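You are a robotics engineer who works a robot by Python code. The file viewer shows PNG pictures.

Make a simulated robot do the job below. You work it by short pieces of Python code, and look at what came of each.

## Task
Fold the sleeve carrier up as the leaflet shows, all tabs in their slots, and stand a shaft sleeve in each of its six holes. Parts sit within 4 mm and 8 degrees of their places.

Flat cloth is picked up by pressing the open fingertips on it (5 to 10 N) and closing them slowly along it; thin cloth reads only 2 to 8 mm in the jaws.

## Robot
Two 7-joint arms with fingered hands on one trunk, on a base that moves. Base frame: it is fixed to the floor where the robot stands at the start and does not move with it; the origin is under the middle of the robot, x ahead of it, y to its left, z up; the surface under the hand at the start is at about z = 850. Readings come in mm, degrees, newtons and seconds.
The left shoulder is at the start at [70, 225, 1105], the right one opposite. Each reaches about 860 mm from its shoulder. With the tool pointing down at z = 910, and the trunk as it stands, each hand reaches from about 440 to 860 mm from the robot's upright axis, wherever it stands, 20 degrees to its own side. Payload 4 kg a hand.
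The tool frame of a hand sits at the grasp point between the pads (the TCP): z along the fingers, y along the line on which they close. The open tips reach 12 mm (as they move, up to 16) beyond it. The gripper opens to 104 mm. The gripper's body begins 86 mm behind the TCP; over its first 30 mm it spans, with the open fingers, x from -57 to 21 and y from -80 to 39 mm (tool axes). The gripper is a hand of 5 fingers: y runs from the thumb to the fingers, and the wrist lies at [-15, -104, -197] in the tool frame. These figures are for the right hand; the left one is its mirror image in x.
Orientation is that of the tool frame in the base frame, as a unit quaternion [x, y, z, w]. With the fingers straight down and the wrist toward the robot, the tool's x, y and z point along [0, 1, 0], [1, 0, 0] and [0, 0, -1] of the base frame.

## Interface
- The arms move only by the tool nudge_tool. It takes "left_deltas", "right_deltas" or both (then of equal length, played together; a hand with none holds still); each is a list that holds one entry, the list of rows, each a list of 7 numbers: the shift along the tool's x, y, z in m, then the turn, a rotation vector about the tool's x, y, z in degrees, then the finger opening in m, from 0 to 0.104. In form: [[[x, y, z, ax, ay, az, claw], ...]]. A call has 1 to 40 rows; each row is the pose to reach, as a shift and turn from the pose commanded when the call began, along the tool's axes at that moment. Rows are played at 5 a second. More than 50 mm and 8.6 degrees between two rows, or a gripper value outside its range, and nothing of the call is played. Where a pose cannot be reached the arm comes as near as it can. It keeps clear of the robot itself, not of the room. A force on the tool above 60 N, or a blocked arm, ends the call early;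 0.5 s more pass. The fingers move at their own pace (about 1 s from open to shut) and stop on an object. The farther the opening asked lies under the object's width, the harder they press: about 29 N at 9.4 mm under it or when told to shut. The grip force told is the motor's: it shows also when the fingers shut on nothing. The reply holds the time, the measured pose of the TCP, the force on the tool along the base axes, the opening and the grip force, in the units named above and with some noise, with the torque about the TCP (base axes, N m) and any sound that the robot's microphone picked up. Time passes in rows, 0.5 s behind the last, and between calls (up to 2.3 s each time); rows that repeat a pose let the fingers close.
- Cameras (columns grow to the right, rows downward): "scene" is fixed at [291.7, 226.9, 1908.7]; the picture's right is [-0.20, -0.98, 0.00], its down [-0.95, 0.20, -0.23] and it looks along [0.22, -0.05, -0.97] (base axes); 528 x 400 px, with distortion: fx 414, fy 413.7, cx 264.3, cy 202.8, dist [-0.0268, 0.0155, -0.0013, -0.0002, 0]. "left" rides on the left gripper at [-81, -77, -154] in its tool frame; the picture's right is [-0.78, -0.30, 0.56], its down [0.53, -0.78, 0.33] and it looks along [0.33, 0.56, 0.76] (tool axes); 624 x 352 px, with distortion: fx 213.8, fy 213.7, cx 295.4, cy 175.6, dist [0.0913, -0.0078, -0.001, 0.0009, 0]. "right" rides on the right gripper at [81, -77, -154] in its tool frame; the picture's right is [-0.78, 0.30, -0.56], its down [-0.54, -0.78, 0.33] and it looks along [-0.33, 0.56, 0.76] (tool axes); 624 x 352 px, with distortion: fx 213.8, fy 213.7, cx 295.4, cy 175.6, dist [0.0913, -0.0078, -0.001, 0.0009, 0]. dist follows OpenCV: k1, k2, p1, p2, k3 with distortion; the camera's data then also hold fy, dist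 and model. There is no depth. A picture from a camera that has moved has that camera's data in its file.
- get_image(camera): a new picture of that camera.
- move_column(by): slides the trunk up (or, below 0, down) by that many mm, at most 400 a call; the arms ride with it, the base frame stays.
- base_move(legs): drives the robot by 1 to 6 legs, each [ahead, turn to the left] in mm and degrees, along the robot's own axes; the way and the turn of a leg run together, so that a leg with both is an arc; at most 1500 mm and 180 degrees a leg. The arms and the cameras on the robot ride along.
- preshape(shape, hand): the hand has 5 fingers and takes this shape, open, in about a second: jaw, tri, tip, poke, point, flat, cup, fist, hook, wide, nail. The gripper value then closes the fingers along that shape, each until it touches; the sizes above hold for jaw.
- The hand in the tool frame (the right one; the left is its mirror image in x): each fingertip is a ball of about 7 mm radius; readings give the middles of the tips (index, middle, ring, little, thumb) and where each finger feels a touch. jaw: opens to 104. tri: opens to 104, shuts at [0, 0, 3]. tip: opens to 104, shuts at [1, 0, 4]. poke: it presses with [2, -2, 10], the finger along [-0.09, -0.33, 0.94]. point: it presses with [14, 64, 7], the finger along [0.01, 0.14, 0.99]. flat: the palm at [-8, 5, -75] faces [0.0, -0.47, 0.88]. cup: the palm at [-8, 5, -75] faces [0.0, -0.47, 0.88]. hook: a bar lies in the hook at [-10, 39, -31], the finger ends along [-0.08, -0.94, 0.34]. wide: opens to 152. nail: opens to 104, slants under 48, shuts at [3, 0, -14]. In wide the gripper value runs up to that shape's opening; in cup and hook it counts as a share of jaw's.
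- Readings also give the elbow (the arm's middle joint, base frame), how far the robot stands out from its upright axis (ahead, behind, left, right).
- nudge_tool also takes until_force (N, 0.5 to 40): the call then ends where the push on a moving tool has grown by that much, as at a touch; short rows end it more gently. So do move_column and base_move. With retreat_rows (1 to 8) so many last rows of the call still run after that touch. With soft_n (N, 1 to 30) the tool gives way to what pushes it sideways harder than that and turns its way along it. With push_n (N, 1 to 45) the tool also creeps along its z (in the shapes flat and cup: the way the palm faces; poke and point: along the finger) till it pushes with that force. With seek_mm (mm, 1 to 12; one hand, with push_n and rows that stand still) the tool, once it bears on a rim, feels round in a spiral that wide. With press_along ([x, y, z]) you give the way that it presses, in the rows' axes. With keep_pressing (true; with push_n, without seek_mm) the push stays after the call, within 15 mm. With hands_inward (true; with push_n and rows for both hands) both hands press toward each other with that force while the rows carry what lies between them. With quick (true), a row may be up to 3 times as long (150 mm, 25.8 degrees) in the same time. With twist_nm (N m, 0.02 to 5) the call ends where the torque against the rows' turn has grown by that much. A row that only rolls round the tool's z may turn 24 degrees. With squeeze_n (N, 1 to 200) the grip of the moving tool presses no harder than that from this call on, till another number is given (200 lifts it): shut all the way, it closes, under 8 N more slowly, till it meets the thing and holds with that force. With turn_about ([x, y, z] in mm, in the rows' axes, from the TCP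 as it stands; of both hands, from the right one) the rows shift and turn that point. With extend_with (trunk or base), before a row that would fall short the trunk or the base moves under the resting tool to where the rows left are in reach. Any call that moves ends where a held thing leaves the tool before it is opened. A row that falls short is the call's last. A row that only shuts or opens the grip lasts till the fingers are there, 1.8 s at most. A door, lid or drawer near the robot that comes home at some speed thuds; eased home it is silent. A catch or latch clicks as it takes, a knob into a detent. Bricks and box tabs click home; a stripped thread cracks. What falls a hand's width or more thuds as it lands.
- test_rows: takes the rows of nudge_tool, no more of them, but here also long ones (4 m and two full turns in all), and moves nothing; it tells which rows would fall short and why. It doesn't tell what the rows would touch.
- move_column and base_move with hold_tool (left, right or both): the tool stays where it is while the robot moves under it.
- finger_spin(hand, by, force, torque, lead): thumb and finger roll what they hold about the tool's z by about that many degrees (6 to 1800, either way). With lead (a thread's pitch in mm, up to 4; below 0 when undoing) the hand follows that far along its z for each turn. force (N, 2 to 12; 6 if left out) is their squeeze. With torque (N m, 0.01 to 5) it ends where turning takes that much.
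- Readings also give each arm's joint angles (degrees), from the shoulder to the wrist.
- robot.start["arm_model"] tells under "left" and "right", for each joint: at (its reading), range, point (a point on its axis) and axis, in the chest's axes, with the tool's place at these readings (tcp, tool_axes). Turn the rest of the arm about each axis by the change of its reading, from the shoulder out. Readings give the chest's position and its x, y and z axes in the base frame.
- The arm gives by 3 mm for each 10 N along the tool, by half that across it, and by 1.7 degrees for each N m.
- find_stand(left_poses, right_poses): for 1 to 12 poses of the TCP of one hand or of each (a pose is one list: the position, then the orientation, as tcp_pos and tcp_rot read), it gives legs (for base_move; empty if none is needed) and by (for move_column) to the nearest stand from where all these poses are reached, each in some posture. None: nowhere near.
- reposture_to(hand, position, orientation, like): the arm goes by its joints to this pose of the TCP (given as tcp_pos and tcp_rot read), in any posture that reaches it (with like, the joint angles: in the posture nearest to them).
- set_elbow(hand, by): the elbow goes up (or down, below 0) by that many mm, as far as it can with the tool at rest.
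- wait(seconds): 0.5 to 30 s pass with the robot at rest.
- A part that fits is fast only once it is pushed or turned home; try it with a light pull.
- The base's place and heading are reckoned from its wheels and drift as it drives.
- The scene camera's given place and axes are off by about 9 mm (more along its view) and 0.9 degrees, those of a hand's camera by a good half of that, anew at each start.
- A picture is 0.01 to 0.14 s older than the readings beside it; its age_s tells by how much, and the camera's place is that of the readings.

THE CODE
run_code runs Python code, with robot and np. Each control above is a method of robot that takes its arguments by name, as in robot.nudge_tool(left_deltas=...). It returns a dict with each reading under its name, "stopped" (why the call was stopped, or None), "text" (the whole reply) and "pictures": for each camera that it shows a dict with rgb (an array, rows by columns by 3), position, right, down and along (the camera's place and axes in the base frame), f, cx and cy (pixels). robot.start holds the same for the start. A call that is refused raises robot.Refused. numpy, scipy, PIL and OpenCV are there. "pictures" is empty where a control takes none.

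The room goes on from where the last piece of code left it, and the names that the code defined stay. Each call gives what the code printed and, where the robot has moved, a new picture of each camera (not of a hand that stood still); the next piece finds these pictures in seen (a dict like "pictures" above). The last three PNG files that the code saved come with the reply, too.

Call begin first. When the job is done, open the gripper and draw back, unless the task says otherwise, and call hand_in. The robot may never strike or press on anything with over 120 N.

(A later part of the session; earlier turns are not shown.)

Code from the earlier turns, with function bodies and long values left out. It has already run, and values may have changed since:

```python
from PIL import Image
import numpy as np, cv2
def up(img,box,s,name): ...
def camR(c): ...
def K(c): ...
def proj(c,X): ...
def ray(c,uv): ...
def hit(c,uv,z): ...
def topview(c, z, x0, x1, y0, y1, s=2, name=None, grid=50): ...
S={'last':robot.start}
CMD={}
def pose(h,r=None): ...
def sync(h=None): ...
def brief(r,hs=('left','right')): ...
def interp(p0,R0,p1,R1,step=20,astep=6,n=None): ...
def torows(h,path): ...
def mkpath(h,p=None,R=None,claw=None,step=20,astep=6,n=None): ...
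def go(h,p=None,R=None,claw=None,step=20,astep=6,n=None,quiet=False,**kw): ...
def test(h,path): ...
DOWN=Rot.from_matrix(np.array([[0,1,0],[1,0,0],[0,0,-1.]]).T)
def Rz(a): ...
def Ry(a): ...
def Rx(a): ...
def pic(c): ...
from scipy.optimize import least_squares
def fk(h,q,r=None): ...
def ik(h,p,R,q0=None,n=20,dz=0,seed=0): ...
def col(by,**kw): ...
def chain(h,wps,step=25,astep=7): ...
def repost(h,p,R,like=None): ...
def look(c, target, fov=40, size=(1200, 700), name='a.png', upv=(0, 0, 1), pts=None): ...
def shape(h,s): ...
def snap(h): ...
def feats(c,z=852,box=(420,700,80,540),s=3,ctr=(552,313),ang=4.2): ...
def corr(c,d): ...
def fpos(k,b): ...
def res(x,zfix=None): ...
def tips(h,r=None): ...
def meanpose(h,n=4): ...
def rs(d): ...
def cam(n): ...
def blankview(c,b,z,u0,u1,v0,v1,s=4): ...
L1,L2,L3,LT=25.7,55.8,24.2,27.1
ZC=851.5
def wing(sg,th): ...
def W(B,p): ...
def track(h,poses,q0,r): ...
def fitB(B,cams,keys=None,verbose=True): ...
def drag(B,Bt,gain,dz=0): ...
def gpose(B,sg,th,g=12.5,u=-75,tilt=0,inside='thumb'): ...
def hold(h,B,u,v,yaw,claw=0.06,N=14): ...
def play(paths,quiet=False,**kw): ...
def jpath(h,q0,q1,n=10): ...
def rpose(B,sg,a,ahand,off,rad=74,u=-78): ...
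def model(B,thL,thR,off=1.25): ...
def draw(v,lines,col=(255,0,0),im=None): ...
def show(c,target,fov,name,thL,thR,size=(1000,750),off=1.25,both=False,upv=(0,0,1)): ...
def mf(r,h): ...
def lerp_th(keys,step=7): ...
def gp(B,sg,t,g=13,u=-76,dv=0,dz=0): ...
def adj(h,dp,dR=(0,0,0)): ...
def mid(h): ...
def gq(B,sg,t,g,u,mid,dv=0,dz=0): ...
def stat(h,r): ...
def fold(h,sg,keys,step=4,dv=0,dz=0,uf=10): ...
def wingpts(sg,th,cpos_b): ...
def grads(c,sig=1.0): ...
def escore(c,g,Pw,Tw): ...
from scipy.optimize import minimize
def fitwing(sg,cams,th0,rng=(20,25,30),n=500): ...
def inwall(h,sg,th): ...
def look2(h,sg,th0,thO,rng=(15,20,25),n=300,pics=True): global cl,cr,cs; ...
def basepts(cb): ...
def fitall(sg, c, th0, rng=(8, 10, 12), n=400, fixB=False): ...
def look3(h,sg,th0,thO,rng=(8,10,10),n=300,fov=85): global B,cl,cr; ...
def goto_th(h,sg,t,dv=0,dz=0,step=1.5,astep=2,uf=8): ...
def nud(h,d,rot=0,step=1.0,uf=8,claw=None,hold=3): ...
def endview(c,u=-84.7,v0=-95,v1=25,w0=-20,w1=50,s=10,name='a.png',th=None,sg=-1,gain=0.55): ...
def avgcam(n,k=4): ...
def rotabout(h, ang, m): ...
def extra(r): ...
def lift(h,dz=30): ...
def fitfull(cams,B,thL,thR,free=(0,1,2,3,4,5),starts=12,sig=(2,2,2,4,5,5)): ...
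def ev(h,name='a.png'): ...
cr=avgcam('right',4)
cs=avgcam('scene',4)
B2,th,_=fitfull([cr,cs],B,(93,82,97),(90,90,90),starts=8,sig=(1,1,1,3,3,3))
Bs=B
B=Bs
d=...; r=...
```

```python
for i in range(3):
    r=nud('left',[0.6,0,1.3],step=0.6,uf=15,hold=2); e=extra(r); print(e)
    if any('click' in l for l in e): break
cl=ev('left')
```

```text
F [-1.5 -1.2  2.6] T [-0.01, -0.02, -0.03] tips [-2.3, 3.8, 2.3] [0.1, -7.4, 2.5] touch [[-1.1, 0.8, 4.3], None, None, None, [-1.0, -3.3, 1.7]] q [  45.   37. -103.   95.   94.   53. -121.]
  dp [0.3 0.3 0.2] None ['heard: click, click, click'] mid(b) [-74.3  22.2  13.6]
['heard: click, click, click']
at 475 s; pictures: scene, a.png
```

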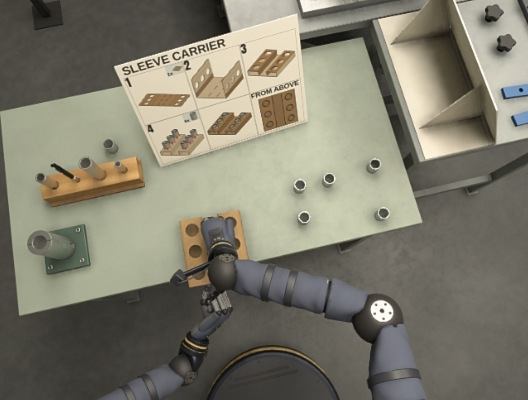

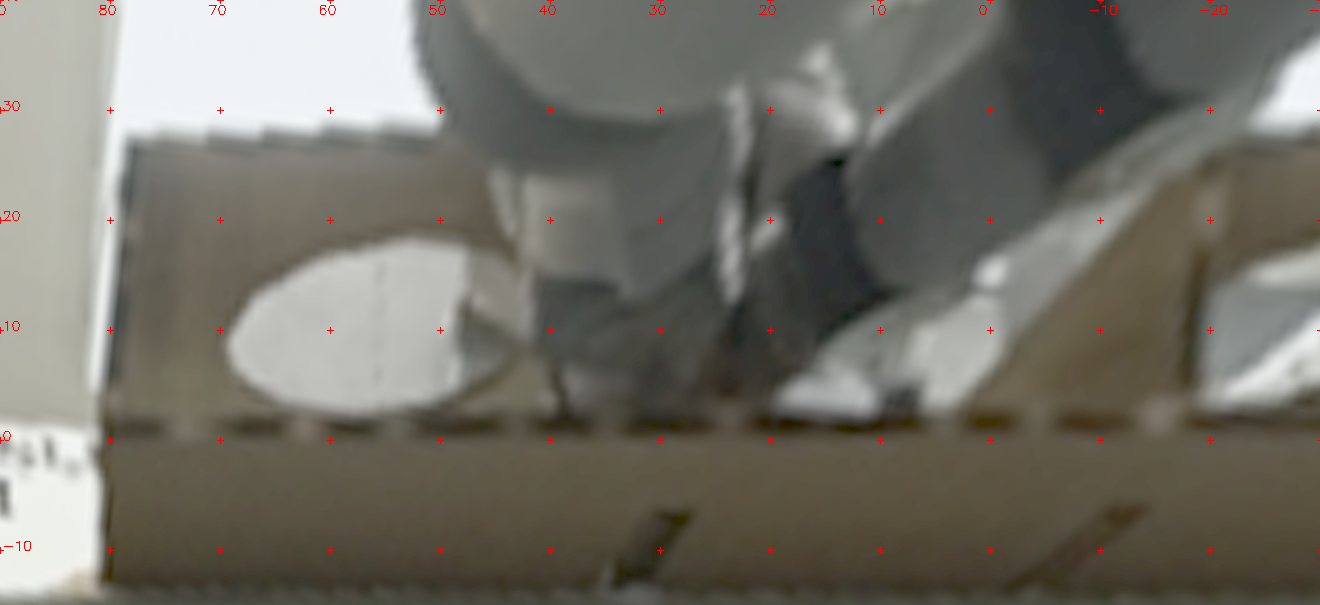

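```python
d=Rz(-B[2]).apply(rotabout('left',8,mid('left')))
r=nud('left',d+[0.5,0.3,1.0],rot=8,hold=1); print(extra(r))
r=nud('left',[0,0,0],claw=0.014,hold=7); print(extra(r))
r=nud('left',[-45,0,0],step=3,uf=4); print(extra(r))
r=go('left',CMD['left'][0]+[-10,0,10],Rx(-80)*CMD['left'][1],claw=0.10)
cl=avgcam('left',5)
print(Rz(-B[2]).apply(cl['position']-[B[0],B[1],ZC]))
endview(cl,u=-84,v0=-90,v1=90,w0=-15,w1=45,s=8,gain=0.5)
```

```text
F [-2.1 -1.3  1.4] T [-0.02, 0.01, -0.04] tips [-2.3, 3.8, 2.3] [-0.6, -6.8, 1.8] touch [[-0.7, -0.6, 4.6], None, None, None, [-2.9, -3.1, 2.0]] q [  48.   38. -104.   98.  101.   50. -132.]
  dp [-0.2  0.2 -0.1] None [] mid(b) [-74.6  22.1  14. ]
[]
  F [-0.7  0.   0.4] T [-0.04, -0.01, 0.0] tips [0.5, 14.4, 3.6] [0.5, -15.5, 2.8] touch None q [  48.   38. -104.   98.  100.   50. -132.]
  dp [ 0.4  1.2 -0.7] None [] mid(b) [-72.9  22.3  15.4]
[]
  F [0.1 0.2 0.3] T [0.02, -0.03, -0.02] tips [0.5, 14.4, 3.6] [0.5, -15.5, 2.8] touch None q [  44.   40. -105.  104.  100.   53. -137.]
  dp [ 0.8  0.8 -2.2] None [] mid(b) [-117.5   21.9   13.9]
[]
left p [303.5 344.5 876.5] F [0.5, 0.2, -0.4] w 98.0 g 0.0 dp [-0.3  1.3 -0.6] dR [0.4 0.  0.8]
  >> None ['right_still pressing with: 24', 'right_touch: [[2.6, 44.3, 12.2], -, -, -, [2.2, -45.6, 10.1]]', "left joints allow a turn about the tool's z of: [100.0, -340.0]"]
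[-287.34680463  -55.18437332  -66.7186361 ]
at 486 s; pictures: scene, left, a.png
```

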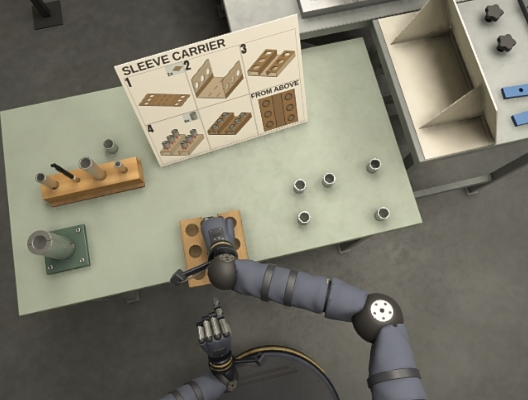

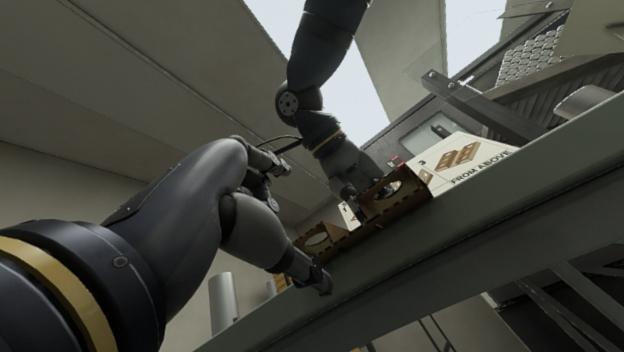

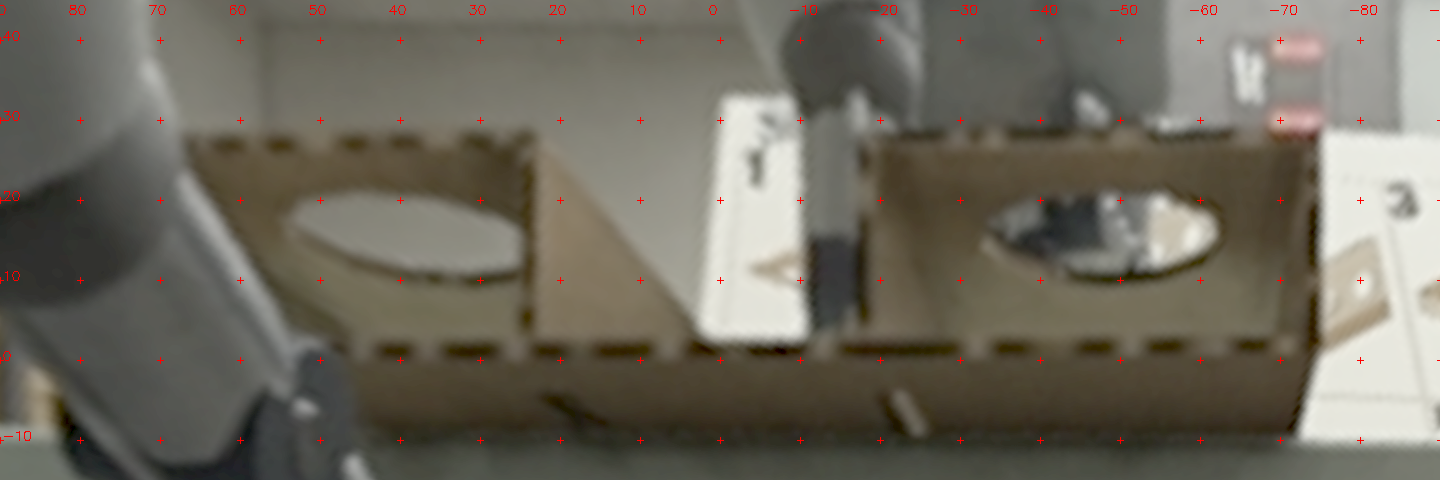

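```python
r=play({'left':chain('left',[([290,400,900],None,0.03),([290,540,990],None)])})
lift('right',60); sync('right')
r=play({'right':chain('right',[([455,290,990],None),([400,60,1050],Rz(15)*Ry(-10)*DOWN)])},quiet=True)
q0=np.array(S['last']['left_joint angles']); pT=np.array([380,540,1060.]);RT=Rz(-15)*Ry(-10)*DOWN
qs=ik('left',pT,RT,q0=[60,55,-60,120,45,-65,45],n=1); print(q0,qs[0].round()); jpath('left',q0,qs[0])
```

```text
left p [288.3 540.3 990.3] F [-0.5, 0.1, 0.2] w 30.1 g 0.1 dp [-1.7  0.3  0.3] dR [0.4 0.1 0.7]
  >> None ['right_still pressing with: 24', 'right_touch: [[3.4, 43.9, 11.8], -, -, -, [1.4, -45.5, 10.7]]', "left joints allow a turn about the tool's z of: [100.0, -160.0]"]
[ 34.9  59.1 -95.8 109.8  83.6  94.7 -55.7] [ 68.  65. -62. 118.  58. -62.  38.]
[291. 540. 988.] cam [139. 465. 901.] wrist [ 95. 563. 883.]
[ 317.  491. 1003.] cam [147. 458. 924.] wrist [128. 564. 908.]
[ 333.  449. 1012.] cam [154. 457. 948.] wrist [157. 565. 937.]
[ 343.  418. 1016.] cam [163. 461. 974.] wrist [183. 567. 969.]
[ 350.  398. 1015.] cam [ 172.  466. 1003.] wrist [ 206.  570. 1004.]
[ 355.  393. 1013.] cam [ 183.  472. 1034.] wrist [ 224.  572. 1040.]
[ 362.  401. 1011.] cam [ 196.  476. 1067.] wrist [ 239.  575. 1078.]
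[ 369.  422. 1012.] cam [ 210.  478. 1101.] wrist [ 249.  579. 1117.]
[ 376.  454. 1020.] cam [ 226.  480. 1134.] wrist [ 254.  582. 1157.]
[ 380.  494. 1036.] cam [ 242.  482. 1166.] wrist [ 255.  586. 1197.]
[ 380.  540. 1060.] cam [ 260.  488. 1198.] wrist [ 251.  590. 1236.]
at 494 s; pictures: scene, right, left
```

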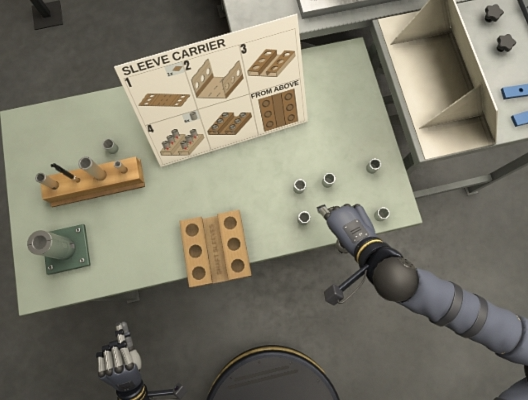

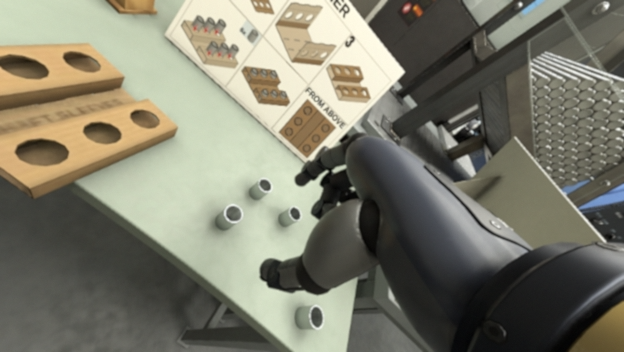

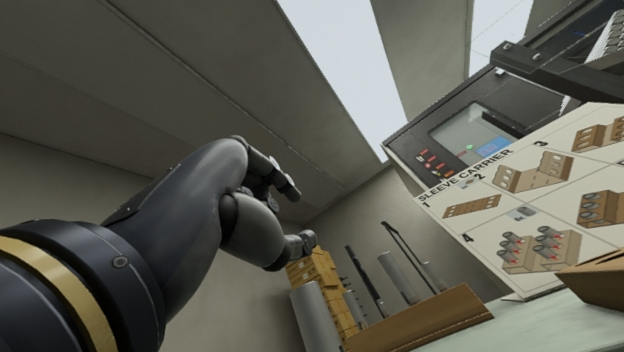

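```python
r=repost('left',pT,RT,qs[0])
TH=(90,90,90)
B,_,_=fitfull([avgcam('scene',4)],np.array([435.3,322.6,-1.5]),TH,TH,free=(0,1,2),starts=4,sig=(1.5,1.5,1.5))
p=W(B,[-108,0,0]); R=Rz(90)*DOWN
path=chain('right',[([p[0],p[1],960],R,0.086),([p[0],p[1],875],None)],step=15)
test('right',path)
r=play({'right':path}); print(r['right_fingertips'])
```

```text
left p [ 380.2  540.7 1059.7] F [-0.6, -0.1, 0.9] w 30.1 g 0.2 dp [0. 0. 0.] dR [0. 0. 0.]
[67.2, 65.0, -60.9, 118.1, 57.8, -62.9, 38.2] [38.1, 805.4, 1172.4] [-171.8, 287.0, 1225.7]
-417 [436.  322.9  -1.2]
-417 [435.9 322.8  -1.3]
-417 [436.  322.9  -1.2]
every row is in reach
right fingertips at the last pose, as now bent (base frame): [[328.0, 366.0, 872.0], [336.0, 320.0, 923.0], [353.0, 317.0, 931.0], [364.0, 316.0, 938.0], [328.0, 281.0, 873.0]]
right p [326.2 326.1 875.2] F [-0.1, 0.3, -0.1] w 87.2 g 0.0 dp [-1.8  0.9  0.2] dR [ 0.1 -0.1  0.1]
  >> None ["right joints allow a turn about the tool's z of: [190.0, -140.0]"]
[[0.2, 49.5, 4.6], [-8.8, -4.2, -46.3], [-25.5, -7.3, -54.9], [-35.6, -7.6, -62.5], [-0.2, -50.6, 3.1]]
at 504 s; pictures: scene, right, left
```

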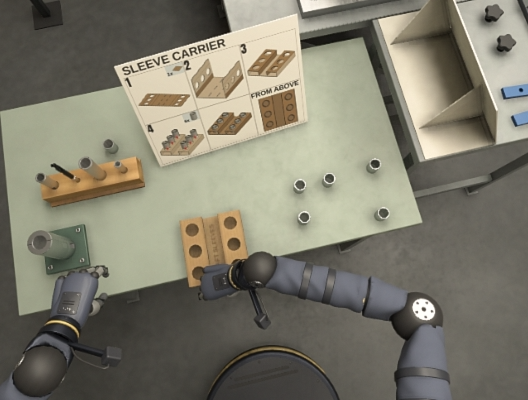

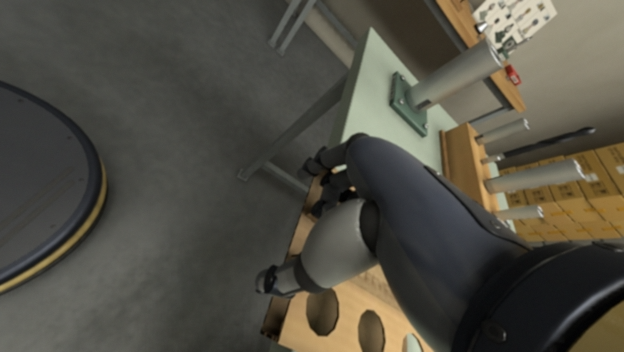

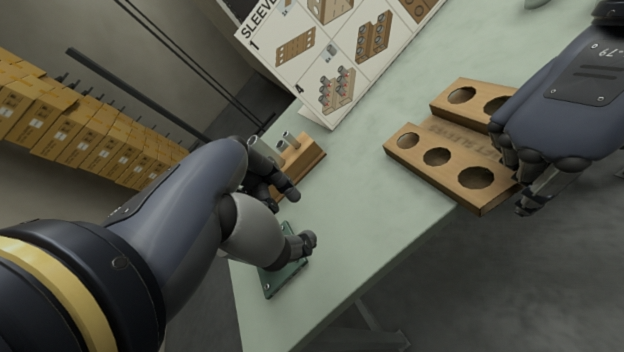

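```python
r=go('right',[446,323,875],step=4,until_force=4)
r=go('right',CMD['right'][0]+[-15,0,0],step=5,quiet=True)
r=play({'right':chain('right',[([425,320,960],None),([470,150,1030],Rz(25)*DOWN,0.104)])})
B,_,_=fitfull([avgcam('scene',4)],np.array([538,322,0]),TH,TH,free=(0,1,2),starts=6,sig=(2,2,1.5))
```

```text
right p [445.5 322.4 875.1] F [0.0, 0.0, 0.0] w 87.2 g 0.0 dp [-0.5 -0.6  0.1] dR [0.  0.  0.1]
  >> None ["right joints allow a turn about the tool's z of: [160.0, -20.0]"]
right p [ 469.8  149.4 1029.4] F [0.1, -0.2, 0.2] w 99.2 g 0.1 dp [-0.2 -0.6 -0.6] dR [ 0.2  0.1 -0.1]
  >> None ["right joints allow a turn about the tool's z of: [140.0, -100.0]"]
-391 [537.8 324.3   1.2]
-391 [537.8 324.2   1.2]
-391 [537.8 324.2   1.2]
at 515 s; pictures: scene, right
```

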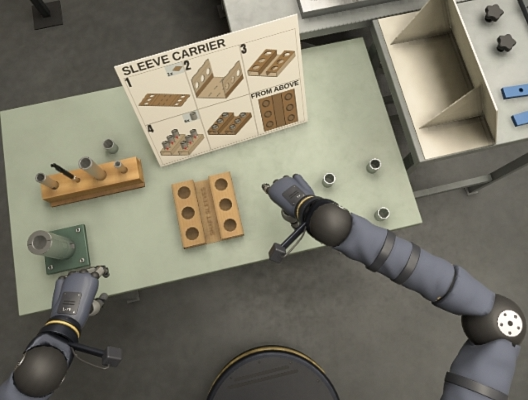

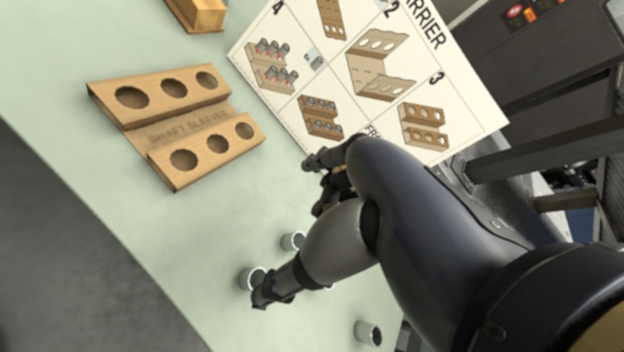

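```python
r=play({'left':mkpath('left',[370,540,1130],n=6),'right':mkpath('right',[390,60,1060],n=8)},quiet=True)
r=robot.base_move(legs=[[180,0]]); S['last']=r; sync(); brief(r); print(r['robot x, y, heading'],r['chest position'])
```

```text
left p [ 553.3  541.8 1128.9] F [-0.7, 0.2, -0.1] w 30.1 g 0.1 dp [0. 0. 0.] dR [0. 0. 0.]
right p [ 572.7   60.9 1057.7] F [0.7, -0.2, -0.5] w 99.2 g 0.1 dp [0. 0. 0.] dR [0. 0. 0.]
[13.9, 290.6, 0.8] [11.7, 290.2, 1230.9]
at 519 s; pictures: scene, right, left
```

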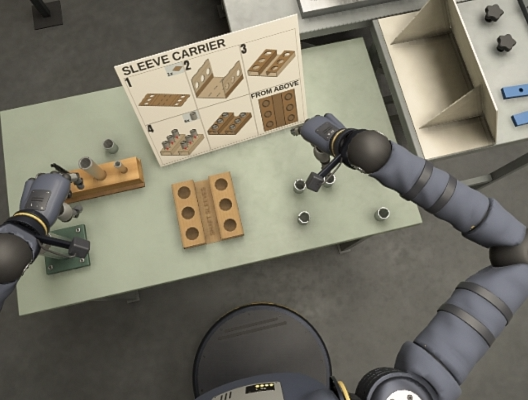

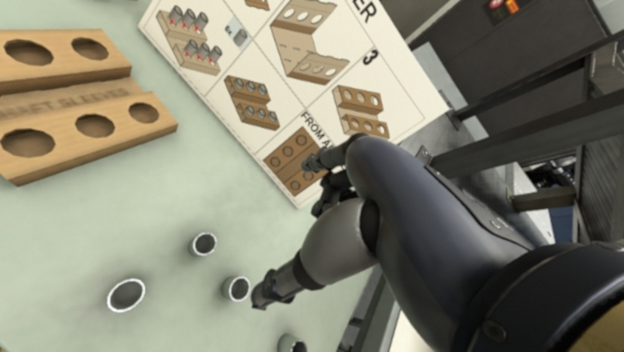

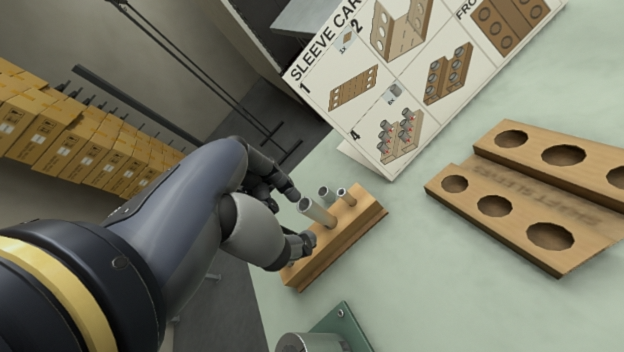

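```python
path=mkpath('left',[760,680,1110],Rz(-10)*DOWN,0.104); test('left',path)
r=play({'left':path}); robot.wait(seconds=0.5); cL6a=avgcam('left')
r=go('right',[500,-90,1000],Rz(10)*DOWN); robot.wait(seconds=0.5); cRa=avgcam('right')
look(cL6a,[760,545,870],70,(1000,750),'a.png',upv=(1,0,0))
look(cRa,[520,0,870],80,(1000,750),'b.png',upv=(1,0,0))
```

```text
every row is in reach
left fingertips at the last pose, as now bent (base frame): [[780.0, 676.0, 1109.0], [755.0, 690.0, 1160.0], [755.0, 706.0, 1168.0], [756.0, 717.0, 1175.0], [735.0, 684.0, 1110.0]]
left p [ 757.1  680.9 1112. ] F [0.1, -0.2, -0.6] w 96.1 g 0.1 dp [-2.9  0.9  2. ] dR [-0.  -0.2 -0.1]
  >> None ["left joints allow a turn about the tool's z of: [10.0, -80.0]"]
right p [ 497.7  -89.  1001.3] F [0.2, 0.0, 1.0] w 99.2 g 0.2 dp [-2.3  1.   1.3] dR [ 0.2 -0.3 -0. ]
  >> None ["right joints allow a turn about the tool's z of: [140.0, -190.0]"]
at 530 s; pictures: scene, right, left, a.png, b.png
```

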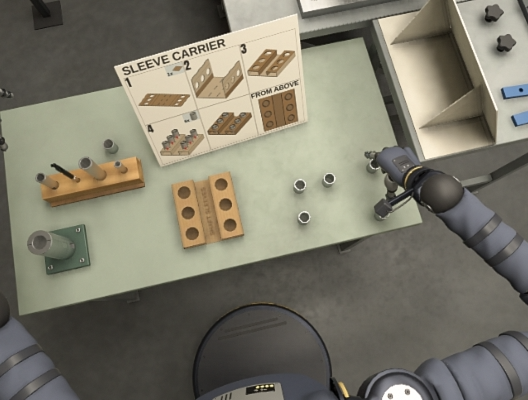

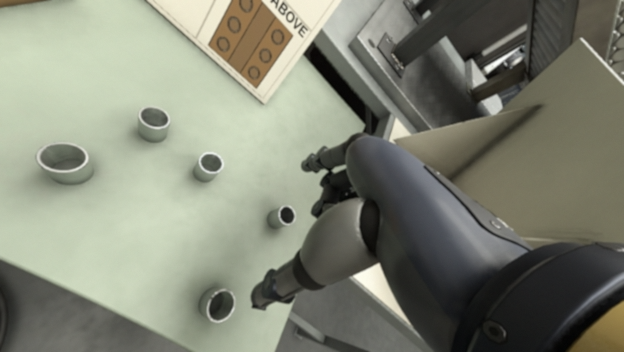

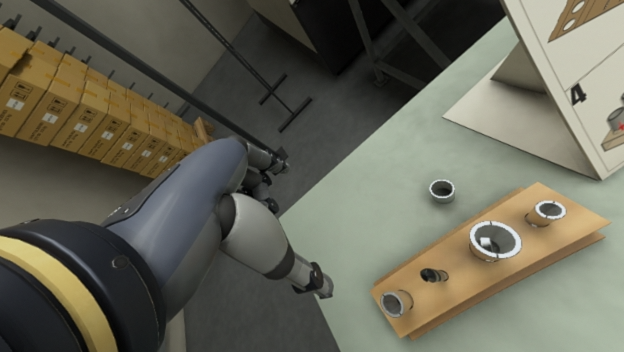

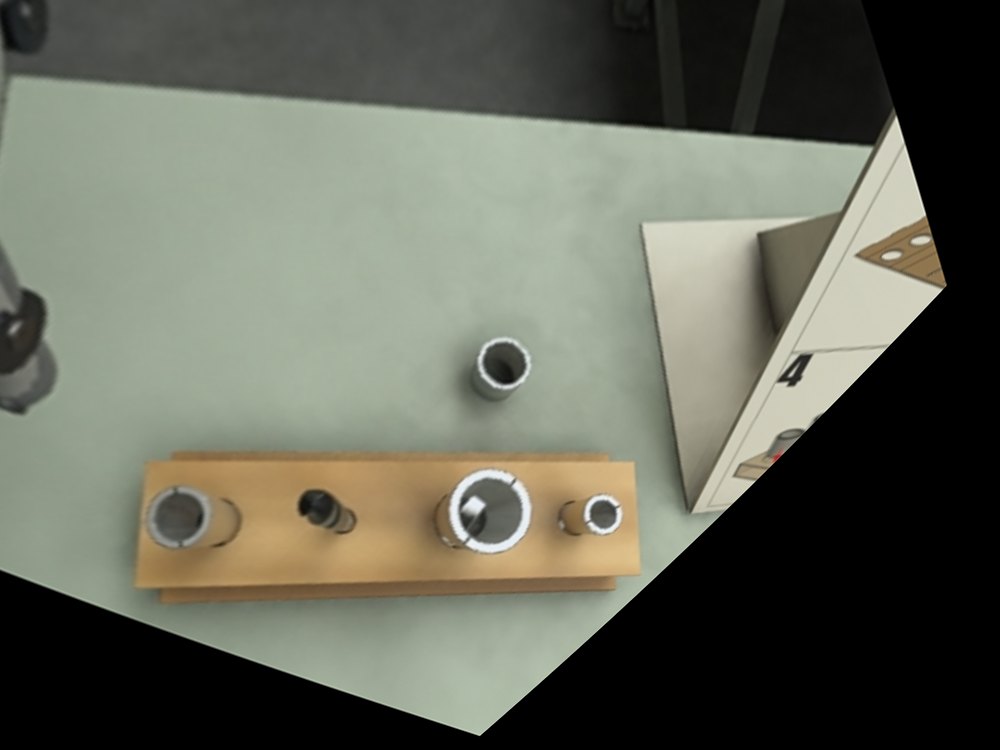

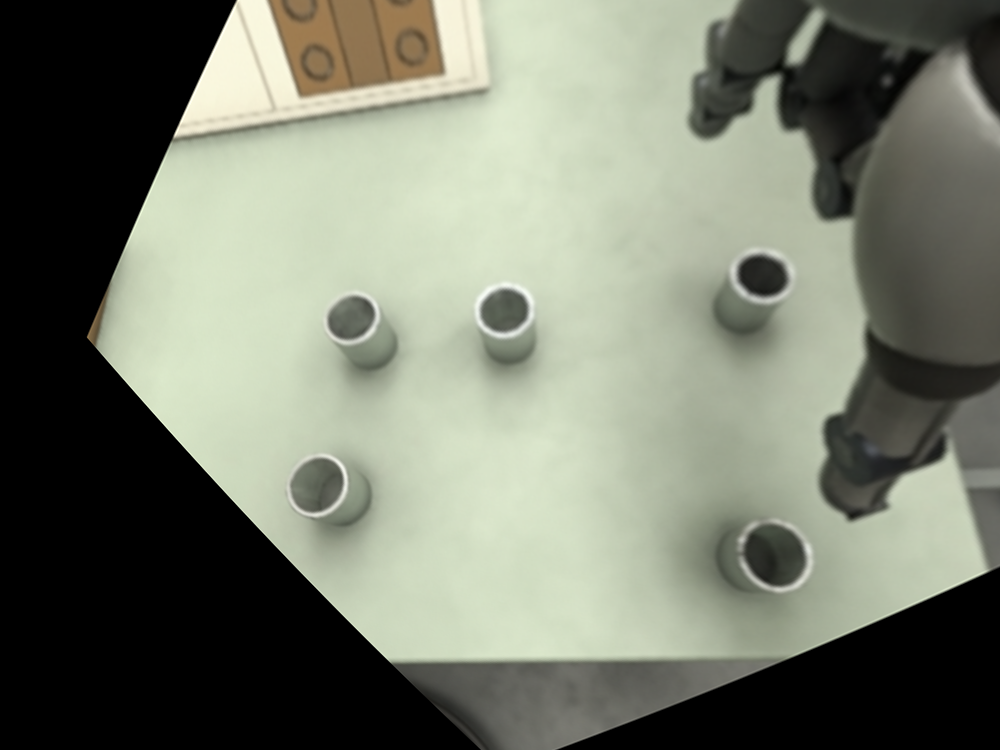

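```python
r=go('left',[640,640,1100],Rz(-10)*Ry(-5)*DOWN,quiet=True); robot.wait(seconds=0.5); cL6b=avgcam('left')
r=go('right',[600,-40,1000],Rz(10)*Ry(10)*DOWN,quiet=True); robot.wait(seconds=0.5); cRb=avgcam('right')
r=go('right',[520,0,980],Rz(-25)*Ry(-25)*DOWN,quiet=True); robot.wait(seconds=0.5); cRc=avgcam('right')
cs=avgcam('scene',4)
def ringscore(c,lum,x,y,z,r):
    t=np.linspace(0,2*np.pi,48,endpoint=False); out=[]
    for rr in (r,r-3.0):
        q=np.nan_to_num(proj(c,np.c_[x+rr*np.cos(t),y+rr*np.sin(t),z+0*t]),nan=-50).astype(np.float32)
        out.append(cv2.remap(lum,q[:,:1],q[:,1:],cv2.INTER_CUBIC)[:,0])
    return out[0].mean()-0.3*out[1].mean()
def fitring(cams,x0,free=(0,1,2,3),span=6):
    L=[cv2.GaussianBlur(c['rgb'].astype(np.float32).mean(2),(0,0),0.7) for c in cams]; x0=np.array(x0,float); free=list(free)
    def f(z):
        x=x0.copy(); x[free]=z; return -sum(ringscore(c,l,*x) for c,l in zip(cams,L))
    rs=np.random.RandomState(0); sp=np.array([span,span,6,1.0])[free]
    cand=x0[free]+rs.uniform(-1,1,(300,len(free)))*sp; v=[f(z) for z in cand]; best=[]
    for i in np.argsort(v)[:4]:
        s=minimize(f,cand[i],method='Nelder-Mead',options=dict(xatol=.05,fatol=.05,initial_simplex=cand[i]+np.vstack([np.zeros(len(free)),np.eye(len(free))*.8]))); best.append((s.fun,s.x))
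    best.sort(key=lambda a:a[0]); x=x0.copy(); x[free]=best[0][1]; return x,-best[0][0]/len(cams)
a=topview(cRa,893,400,620,-170,130,2,None); b=topview(cRb,893,400,620,-170,130,2,None); c_=topview(cRc,893,400,620,-170,130,2,None); d_=topview(cs,893,400,620,-170,130,2,None)
Image.fromarray(np.vstack([np.hstack([a,b]),np.hstack([c_,d_])])).save('a.png')
Image.fromarray(np.hstack([topview(c,893,680,840,470,620,3,None) for c in (cL6a,cL6b,cs)])).save('b.png')
```

```text
at 550 s; pictures: scene, right, left, a.png, b.png
```

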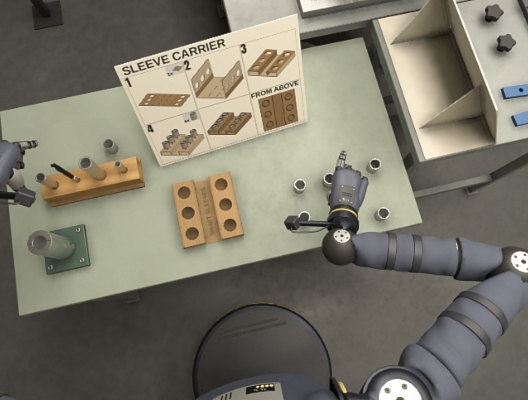

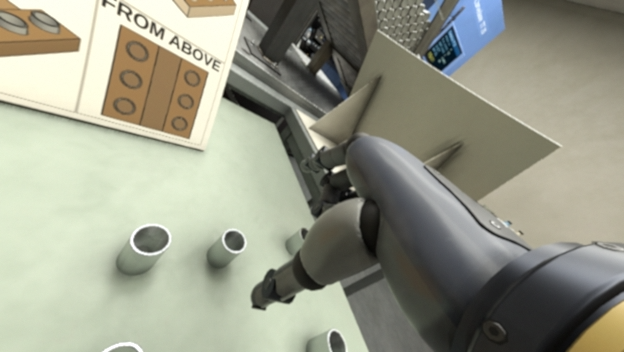

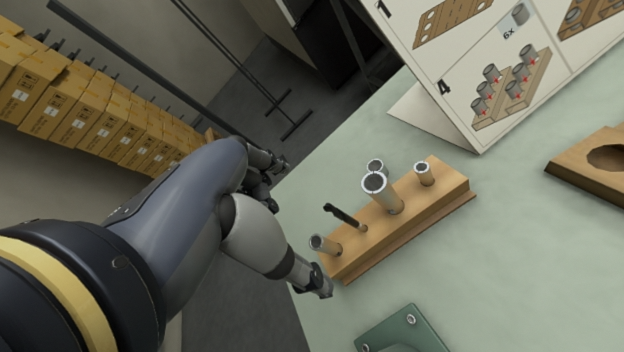

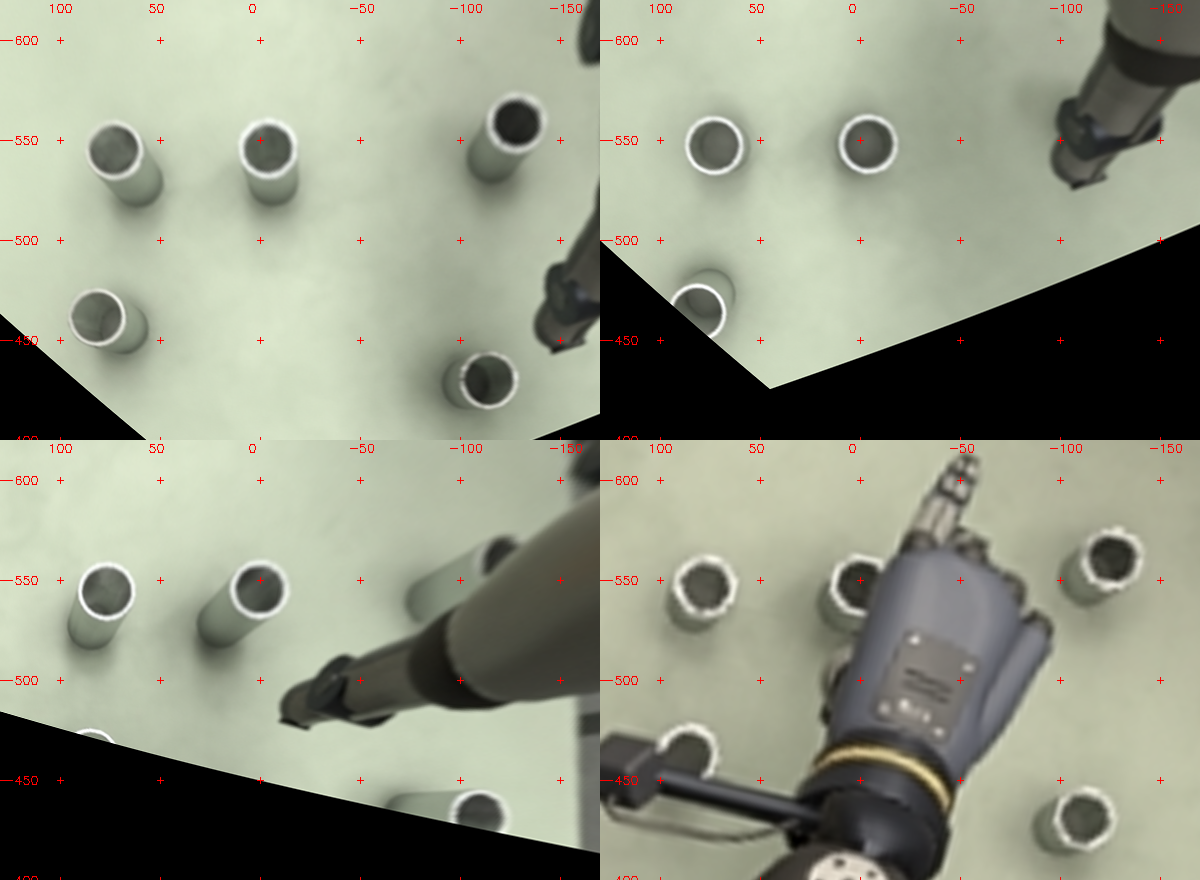

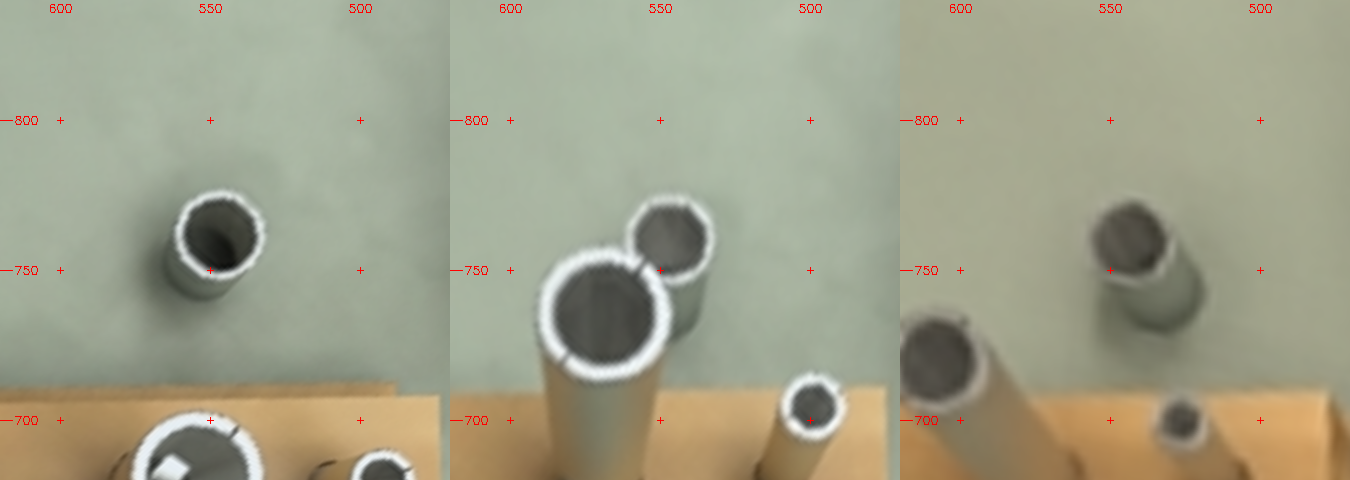

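```python
for nm,cams,x0 in [('A',[cRa,cRb,cRc],(546,74,890,13.5)),('B',[cRa,cRb,cRc],(547,-3,890,13.5)),('F',[cL6a,cL6b],(762,547,890,13.5)),('E',[cRa,cRc],(430,-114,890,13.5))]:
    print(nm,fitring(cams,x0))
v=look(cRc,[546,35,870],50,(1000,600),'a.png')
```

```text
A (array([547.60644776,  74.72562938, 887.18260921,  13.91226493]), np.float64(184.29705810546875))
B (array([548.32959577,  -4.19308502, 887.45999306,  13.85757188]), np.float64(176.69559733072916))
F (array([762.68136388, 545.94375952, 889.19784264,  13.7671792 ]), np.float64(157.799560546875))
E (array([ 430.47452769, -116.36666616,  887.66692627,   14.00711736]), np.float64(128.97866821289062))
at 550 s; pictures: a.png
```

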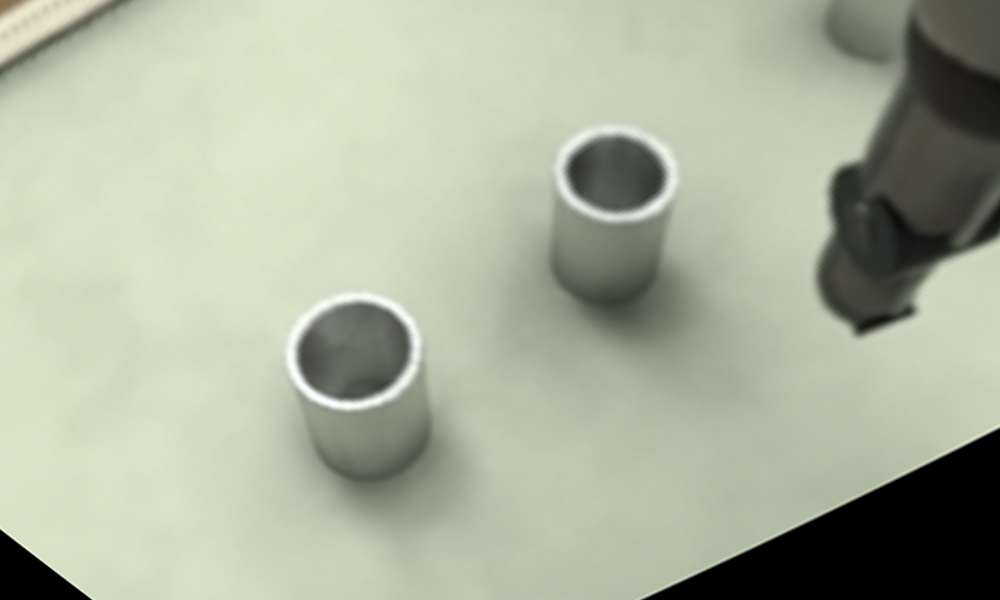

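```python
ZT=ZC+L1+1.25; HV=49.8; HU=54.76
def fitholes(c,B,skip=(),verbose=True):
    g=grads(c,0.8); g2=grads(c,1.6); t=np.radians(np.arange(0,360,7.5)); out={}
    for iu in (-1,0,1):
        for sg in (1,-1):
            if (iu,sg) in skip: continue
            p0=W(B,[iu*HU,sg*HV,0])
            im=topview(c,ZT,p0[0]-26,p0[0]+26,p0[1]-26,p0[1]+26,4,None,grid=0).astype(np.float32)
            if (im.sum(2)==0).any(): continue
            lum=cv2.GaussianBlur(im[...,0],(0,0),1.2); ctr=np.array([0.,0.])
            for it in range(3):
                rr=np.arange(11,23,0.25); pts=[]
                for a in t:
                    xs=ctr[0]+rr*np.cos(a); ys=ctr[1]+rr*np.sin(a)
                    pr=cv2.remap(lum,((26-ys)*4-.5).astype(np.float32)[None],((26-xs)*4-.5).astype(np.float32)[None],cv2.INTER_LINEAR,borderMode=cv2.BORDER_REPLICATE)[0]
                    hi=np.median(pr[-10:]); 
                    lo=pr[:-8].min()
                    if hi-lo<20: continue
                    # outermost drop below the top's brightness
                    k=np.nonzero(pr<hi-0.45*(hi-lo))[0]
                    if len(k)==0 or k.max()>=len(rr)-2: continue
                    k=k.max(); pts.append((xs[k]+0.125*np.cos(a),ys[k]+0.125*np.sin(a)))
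                pts=np.array(pts)
                if len(pts)<25: break
                s=least_squares(lambda z: np.hypot(*(pts-z[:2]).T)-z[2],[*ctr,16.8],loss='cauchy',f_scale=0.4); ctr=s.x[:2]
            else:
                inl=(np.abs(s.fun)<0.7).sum()
                if inl>36 and 15.8<s.x[2]<17.8: out[(iu,sg)]=np.r_[p0[:2]+ctr,s.x[2]]
    if len(out)>=2:
        s=least_squares(lambda b: np.concatenate([W(b,[k[0]*HU,k[1]*HV,0])[:2]-v[:2] for k,v in out.items()]),B,loss='soft_l1',f_scale=0.5)
        if verbose: print(c.get('name'),'B',s.x.round(2),'n',len(out),'r',np.mean([v[2] for v in out.values()]).round(2),'res',s.fun.round(1))
        return s.x,out
    if verbose: print(c.get('name'),'few',out)
    return None,out
shape('right','tri')
RP=Rz(35)*DOWN; Bs_=[]
for p in ([600,230,960],[570,260,990],[620,200,1000],[560,220,950]):
    r=go('right',p,RP,claw=0.06,quiet=True); r=robot.wait(seconds=0.5); S['last']=r
    c=avgcam('right',3); b,o=fitholes(c,B); Bs_.append(b); print('  dp',(pose('right')[0]-CMD['right'][0]).round(1))
fitholes(cs,B);
topview(c,ZT,430,650,210,440,4,'a.png')
```

```text
right tri 100.7 [[8.0, 57.4, 3.1], [-9.0, 52.5, 5.0], [-25.5, -7.3, -54.9], [-35.6, -7.6, -62.5], [0.3, -59.5, 2.2]]
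right B [539.22 323.08   0.87] n 5 r 16.62 res [ 0.1 -0.2  0.2  1.5  0.  -0.5 -0.1  1.1 -0.3 -0.6]
  dp [-0.9  0.8  1.9]
right B [538.19 322.51   1.1 ] n 6 r 16.64 res [ 0.2  1.   0.3 -0.7  0.1  0.9  0.1 -0.9 -0.5  0.6 -0.3 -0.8]
  dp [-0.6  0.   2.2]
right B [538.   322.96   1.03] n 4 r 16.6 res [ 0.1  1.   0.1 -0.8 -0.2  0.8 -0.1 -0.9]
  dp [-0.6  2.   0.6]
right B [538.32 323.14   1.05] n 6 r 16.7 res [ 0.5  0.8  0.6 -0.5  0.   0.7  0.1 -0.6 -0.9  0.4 -0.7 -0.7]
  dp [-0.9  0.9  2.4]
scene B [538.14 322.78   0.97] n 6 r 16.57 res [-0.   1.1 -0.  -0.8  0.1  0.9  0.  -1.  -0.1  0.9  0.  -1.2]
at 572 s; pictures: scene, right, a.png
```

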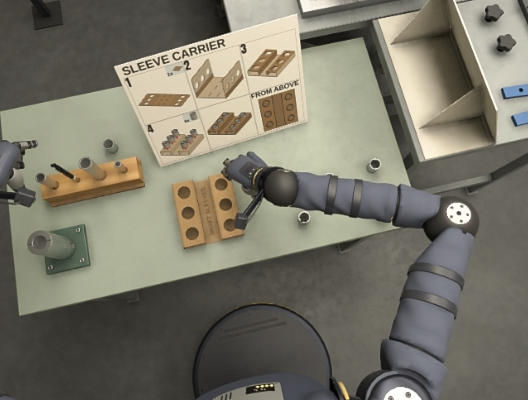

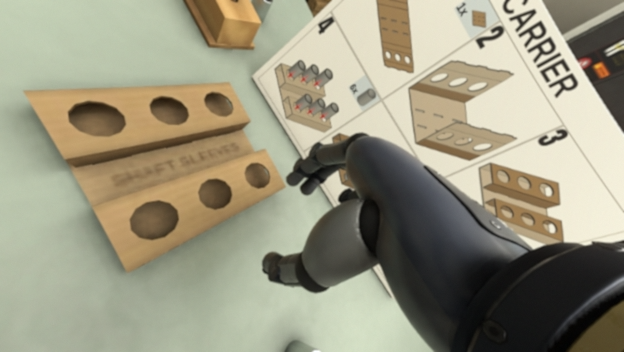

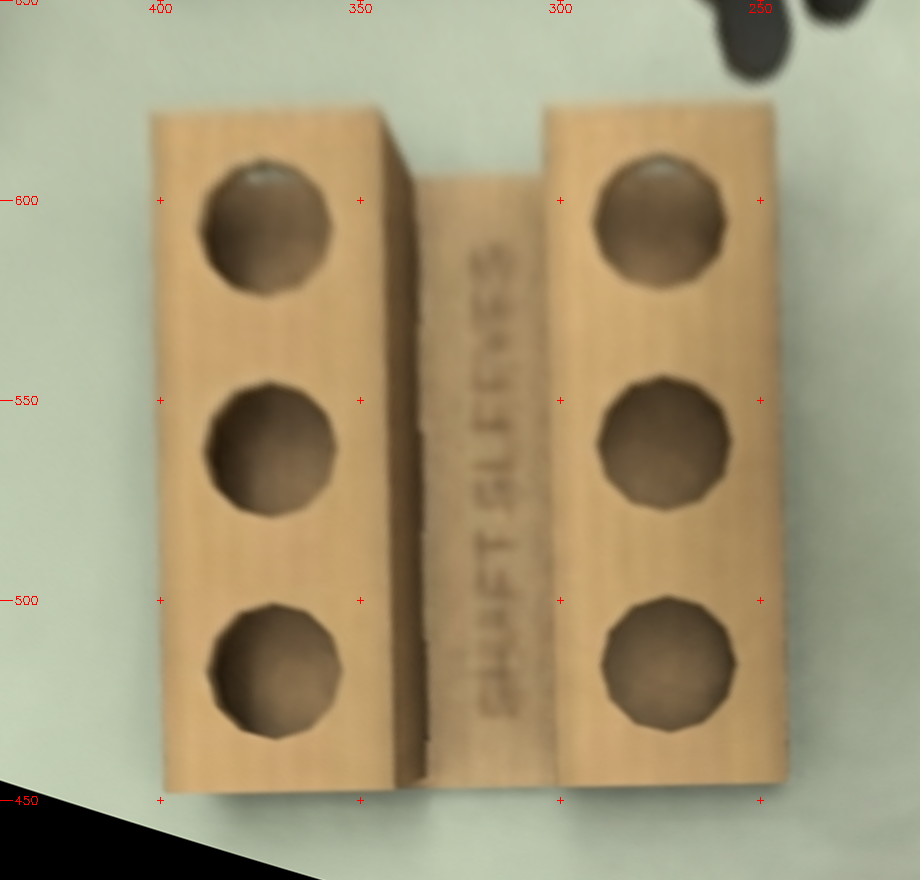

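```python
HV=49.0; B=np.array([538.3,322.9,1.03])
adj('right',(-0.8,0.9,1.7))
ZS=887.6
def hover_measure(h,xy,R,z=945):
    r=go(h,[xy[0]+25,xy[1]-10 if h=='right' else xy[1]+10,z],R,claw=0.052,quiet=True); r=robot.wait(seconds=0.5); S['last']=r
    c=avgcam(h,3); x,s=fitring([c],(xy[0],xy[1],ZS,13.9),free=(0,1),span=5); print('sleeve',x.round(1),round(s),'dp',(pose(h)[0]-CMD[h][0]).round(1))
    return x[:2],c
xy,c=hover_measure('right',(547.6,74.7),RP)
v=look(c,[*xy,ZS],50,(700,600),'a.png',upv=(1,0,0),pts=[[xy[0]+13.9*np.cos(t),xy[1]+13.9*np.sin(t),ZS] for t in np.arange(0,6.28,0.785)])
```

```text
sleeve [547.6  75.4 887.6  13.9] 141 dp [-1.  -0.7 -0.7]
at 579 s; pictures: scene, right, a.png
```

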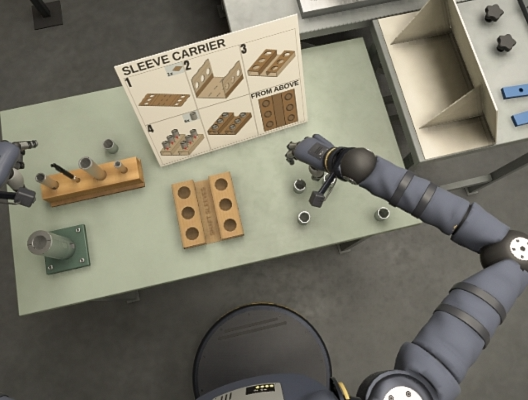

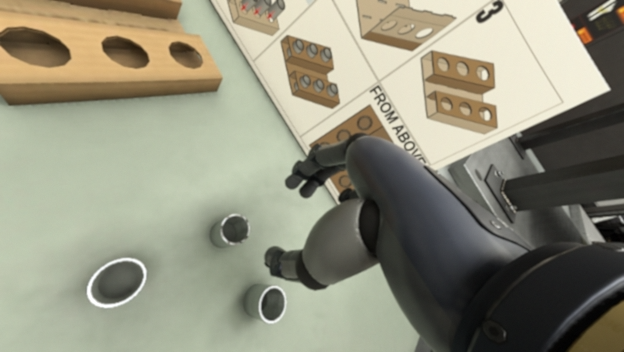

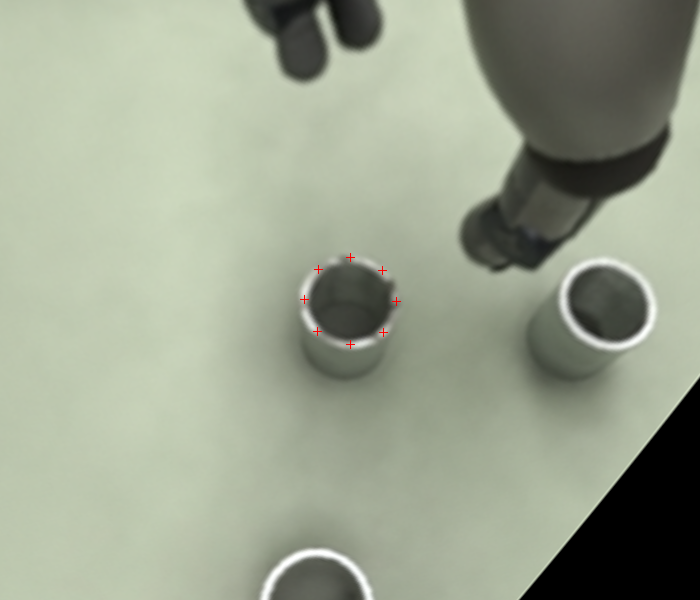

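```python
def grasp(h,xy,R,z=885.0,sq=10):
    p=np.array([xy[0],xy[1],z])-R.apply([0,0.8,0])
    go(h,p+[0,0,30],R,claw=0.05,quiet=True)
    r=go(h,p,step=4,until_force=3,quiet=True)
    assert not r['stopped'],r['stopped']
    r=play({h:[(p,R,0.0)]*3},squeeze_n=sq,quiet=True)
    r=play({h:[(p,R,0.0)]*3},squeeze_n=sq)
    print(r[h+'_fingertips'])
    return p
pg=grasp('right',xy,RP)
c0=avgcam('right',3)
r=go('right',pg+[0,0,50],step=6)
print(r['right_fingertips'])
c=avgcam('right',3)
def inhand(h,c,name,ctr=(0,0.8),dz=-2.6):
    p,R=pose(h); pts=[p+R.apply([ctr[0]+rr*np.cos(t),ctr[1]+rr*np.sin(t),z]) for rr,z in ((13.9,dz),(15,dz+37.3)) for t in np.arange(0,6.28,0.3927)]
    v=look(c,p+R.apply([0,0,12]),30,(700,700),name,upv=R.apply([0,0,-1]),pts=pts); return v
inhand('right',c,'a.png')
```

```text
right p [547.   75.1 885.7] F [-0.3, 0.0, 0.3] w 21.5 g 10.0 dp [0.1 0.1 0.7] dR [ 0.1 -0.1  0.1]
  >> None ['left_mean force: [0.08, -0.11, -0.07]', 'right_mean force: [-0.01, 0.06, -0.01]', 'right_touch: [[5.8, 14.0, 4.4], [-7.5, 13.6, 3.7], -, -, [0.8, -13.3, 3.2]]', "right joints allow a turn about the tool's z of: [150.0, -180.0]"]
[[8.9, 18.0, 4.7], [-8.4, 18.0, 3.7], [-25.3, -4.5, -65.9], [-36.8, -6.4, -70.0], [0.7, -18.3, 3.7]]
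right p [547.5  75.4 935.7] F [-0.4, 0.1, -0.3] w 21.6 g 10.1 dp [0.6 0.4 0.7] dR [ 0.1 -0.1  0.1]
  >> None ['right_touch: [[5.1, 13.8, 3.9], [-7.0, 13.8, 4.0], -, -, [0.1, -14.0, 2.8]]', "right joints allow a turn about the tool's z of: [150.0, -180.0]"]
[[9.4, 17.3, 4.9], [-8.4, 18.0, 3.7], [-25.3, -4.5, -65.9], [-36.8, -6.4, -70.0], [-0.8, -18.8, 3.6]]
at 594 s; pictures: scene, right, a.png
```

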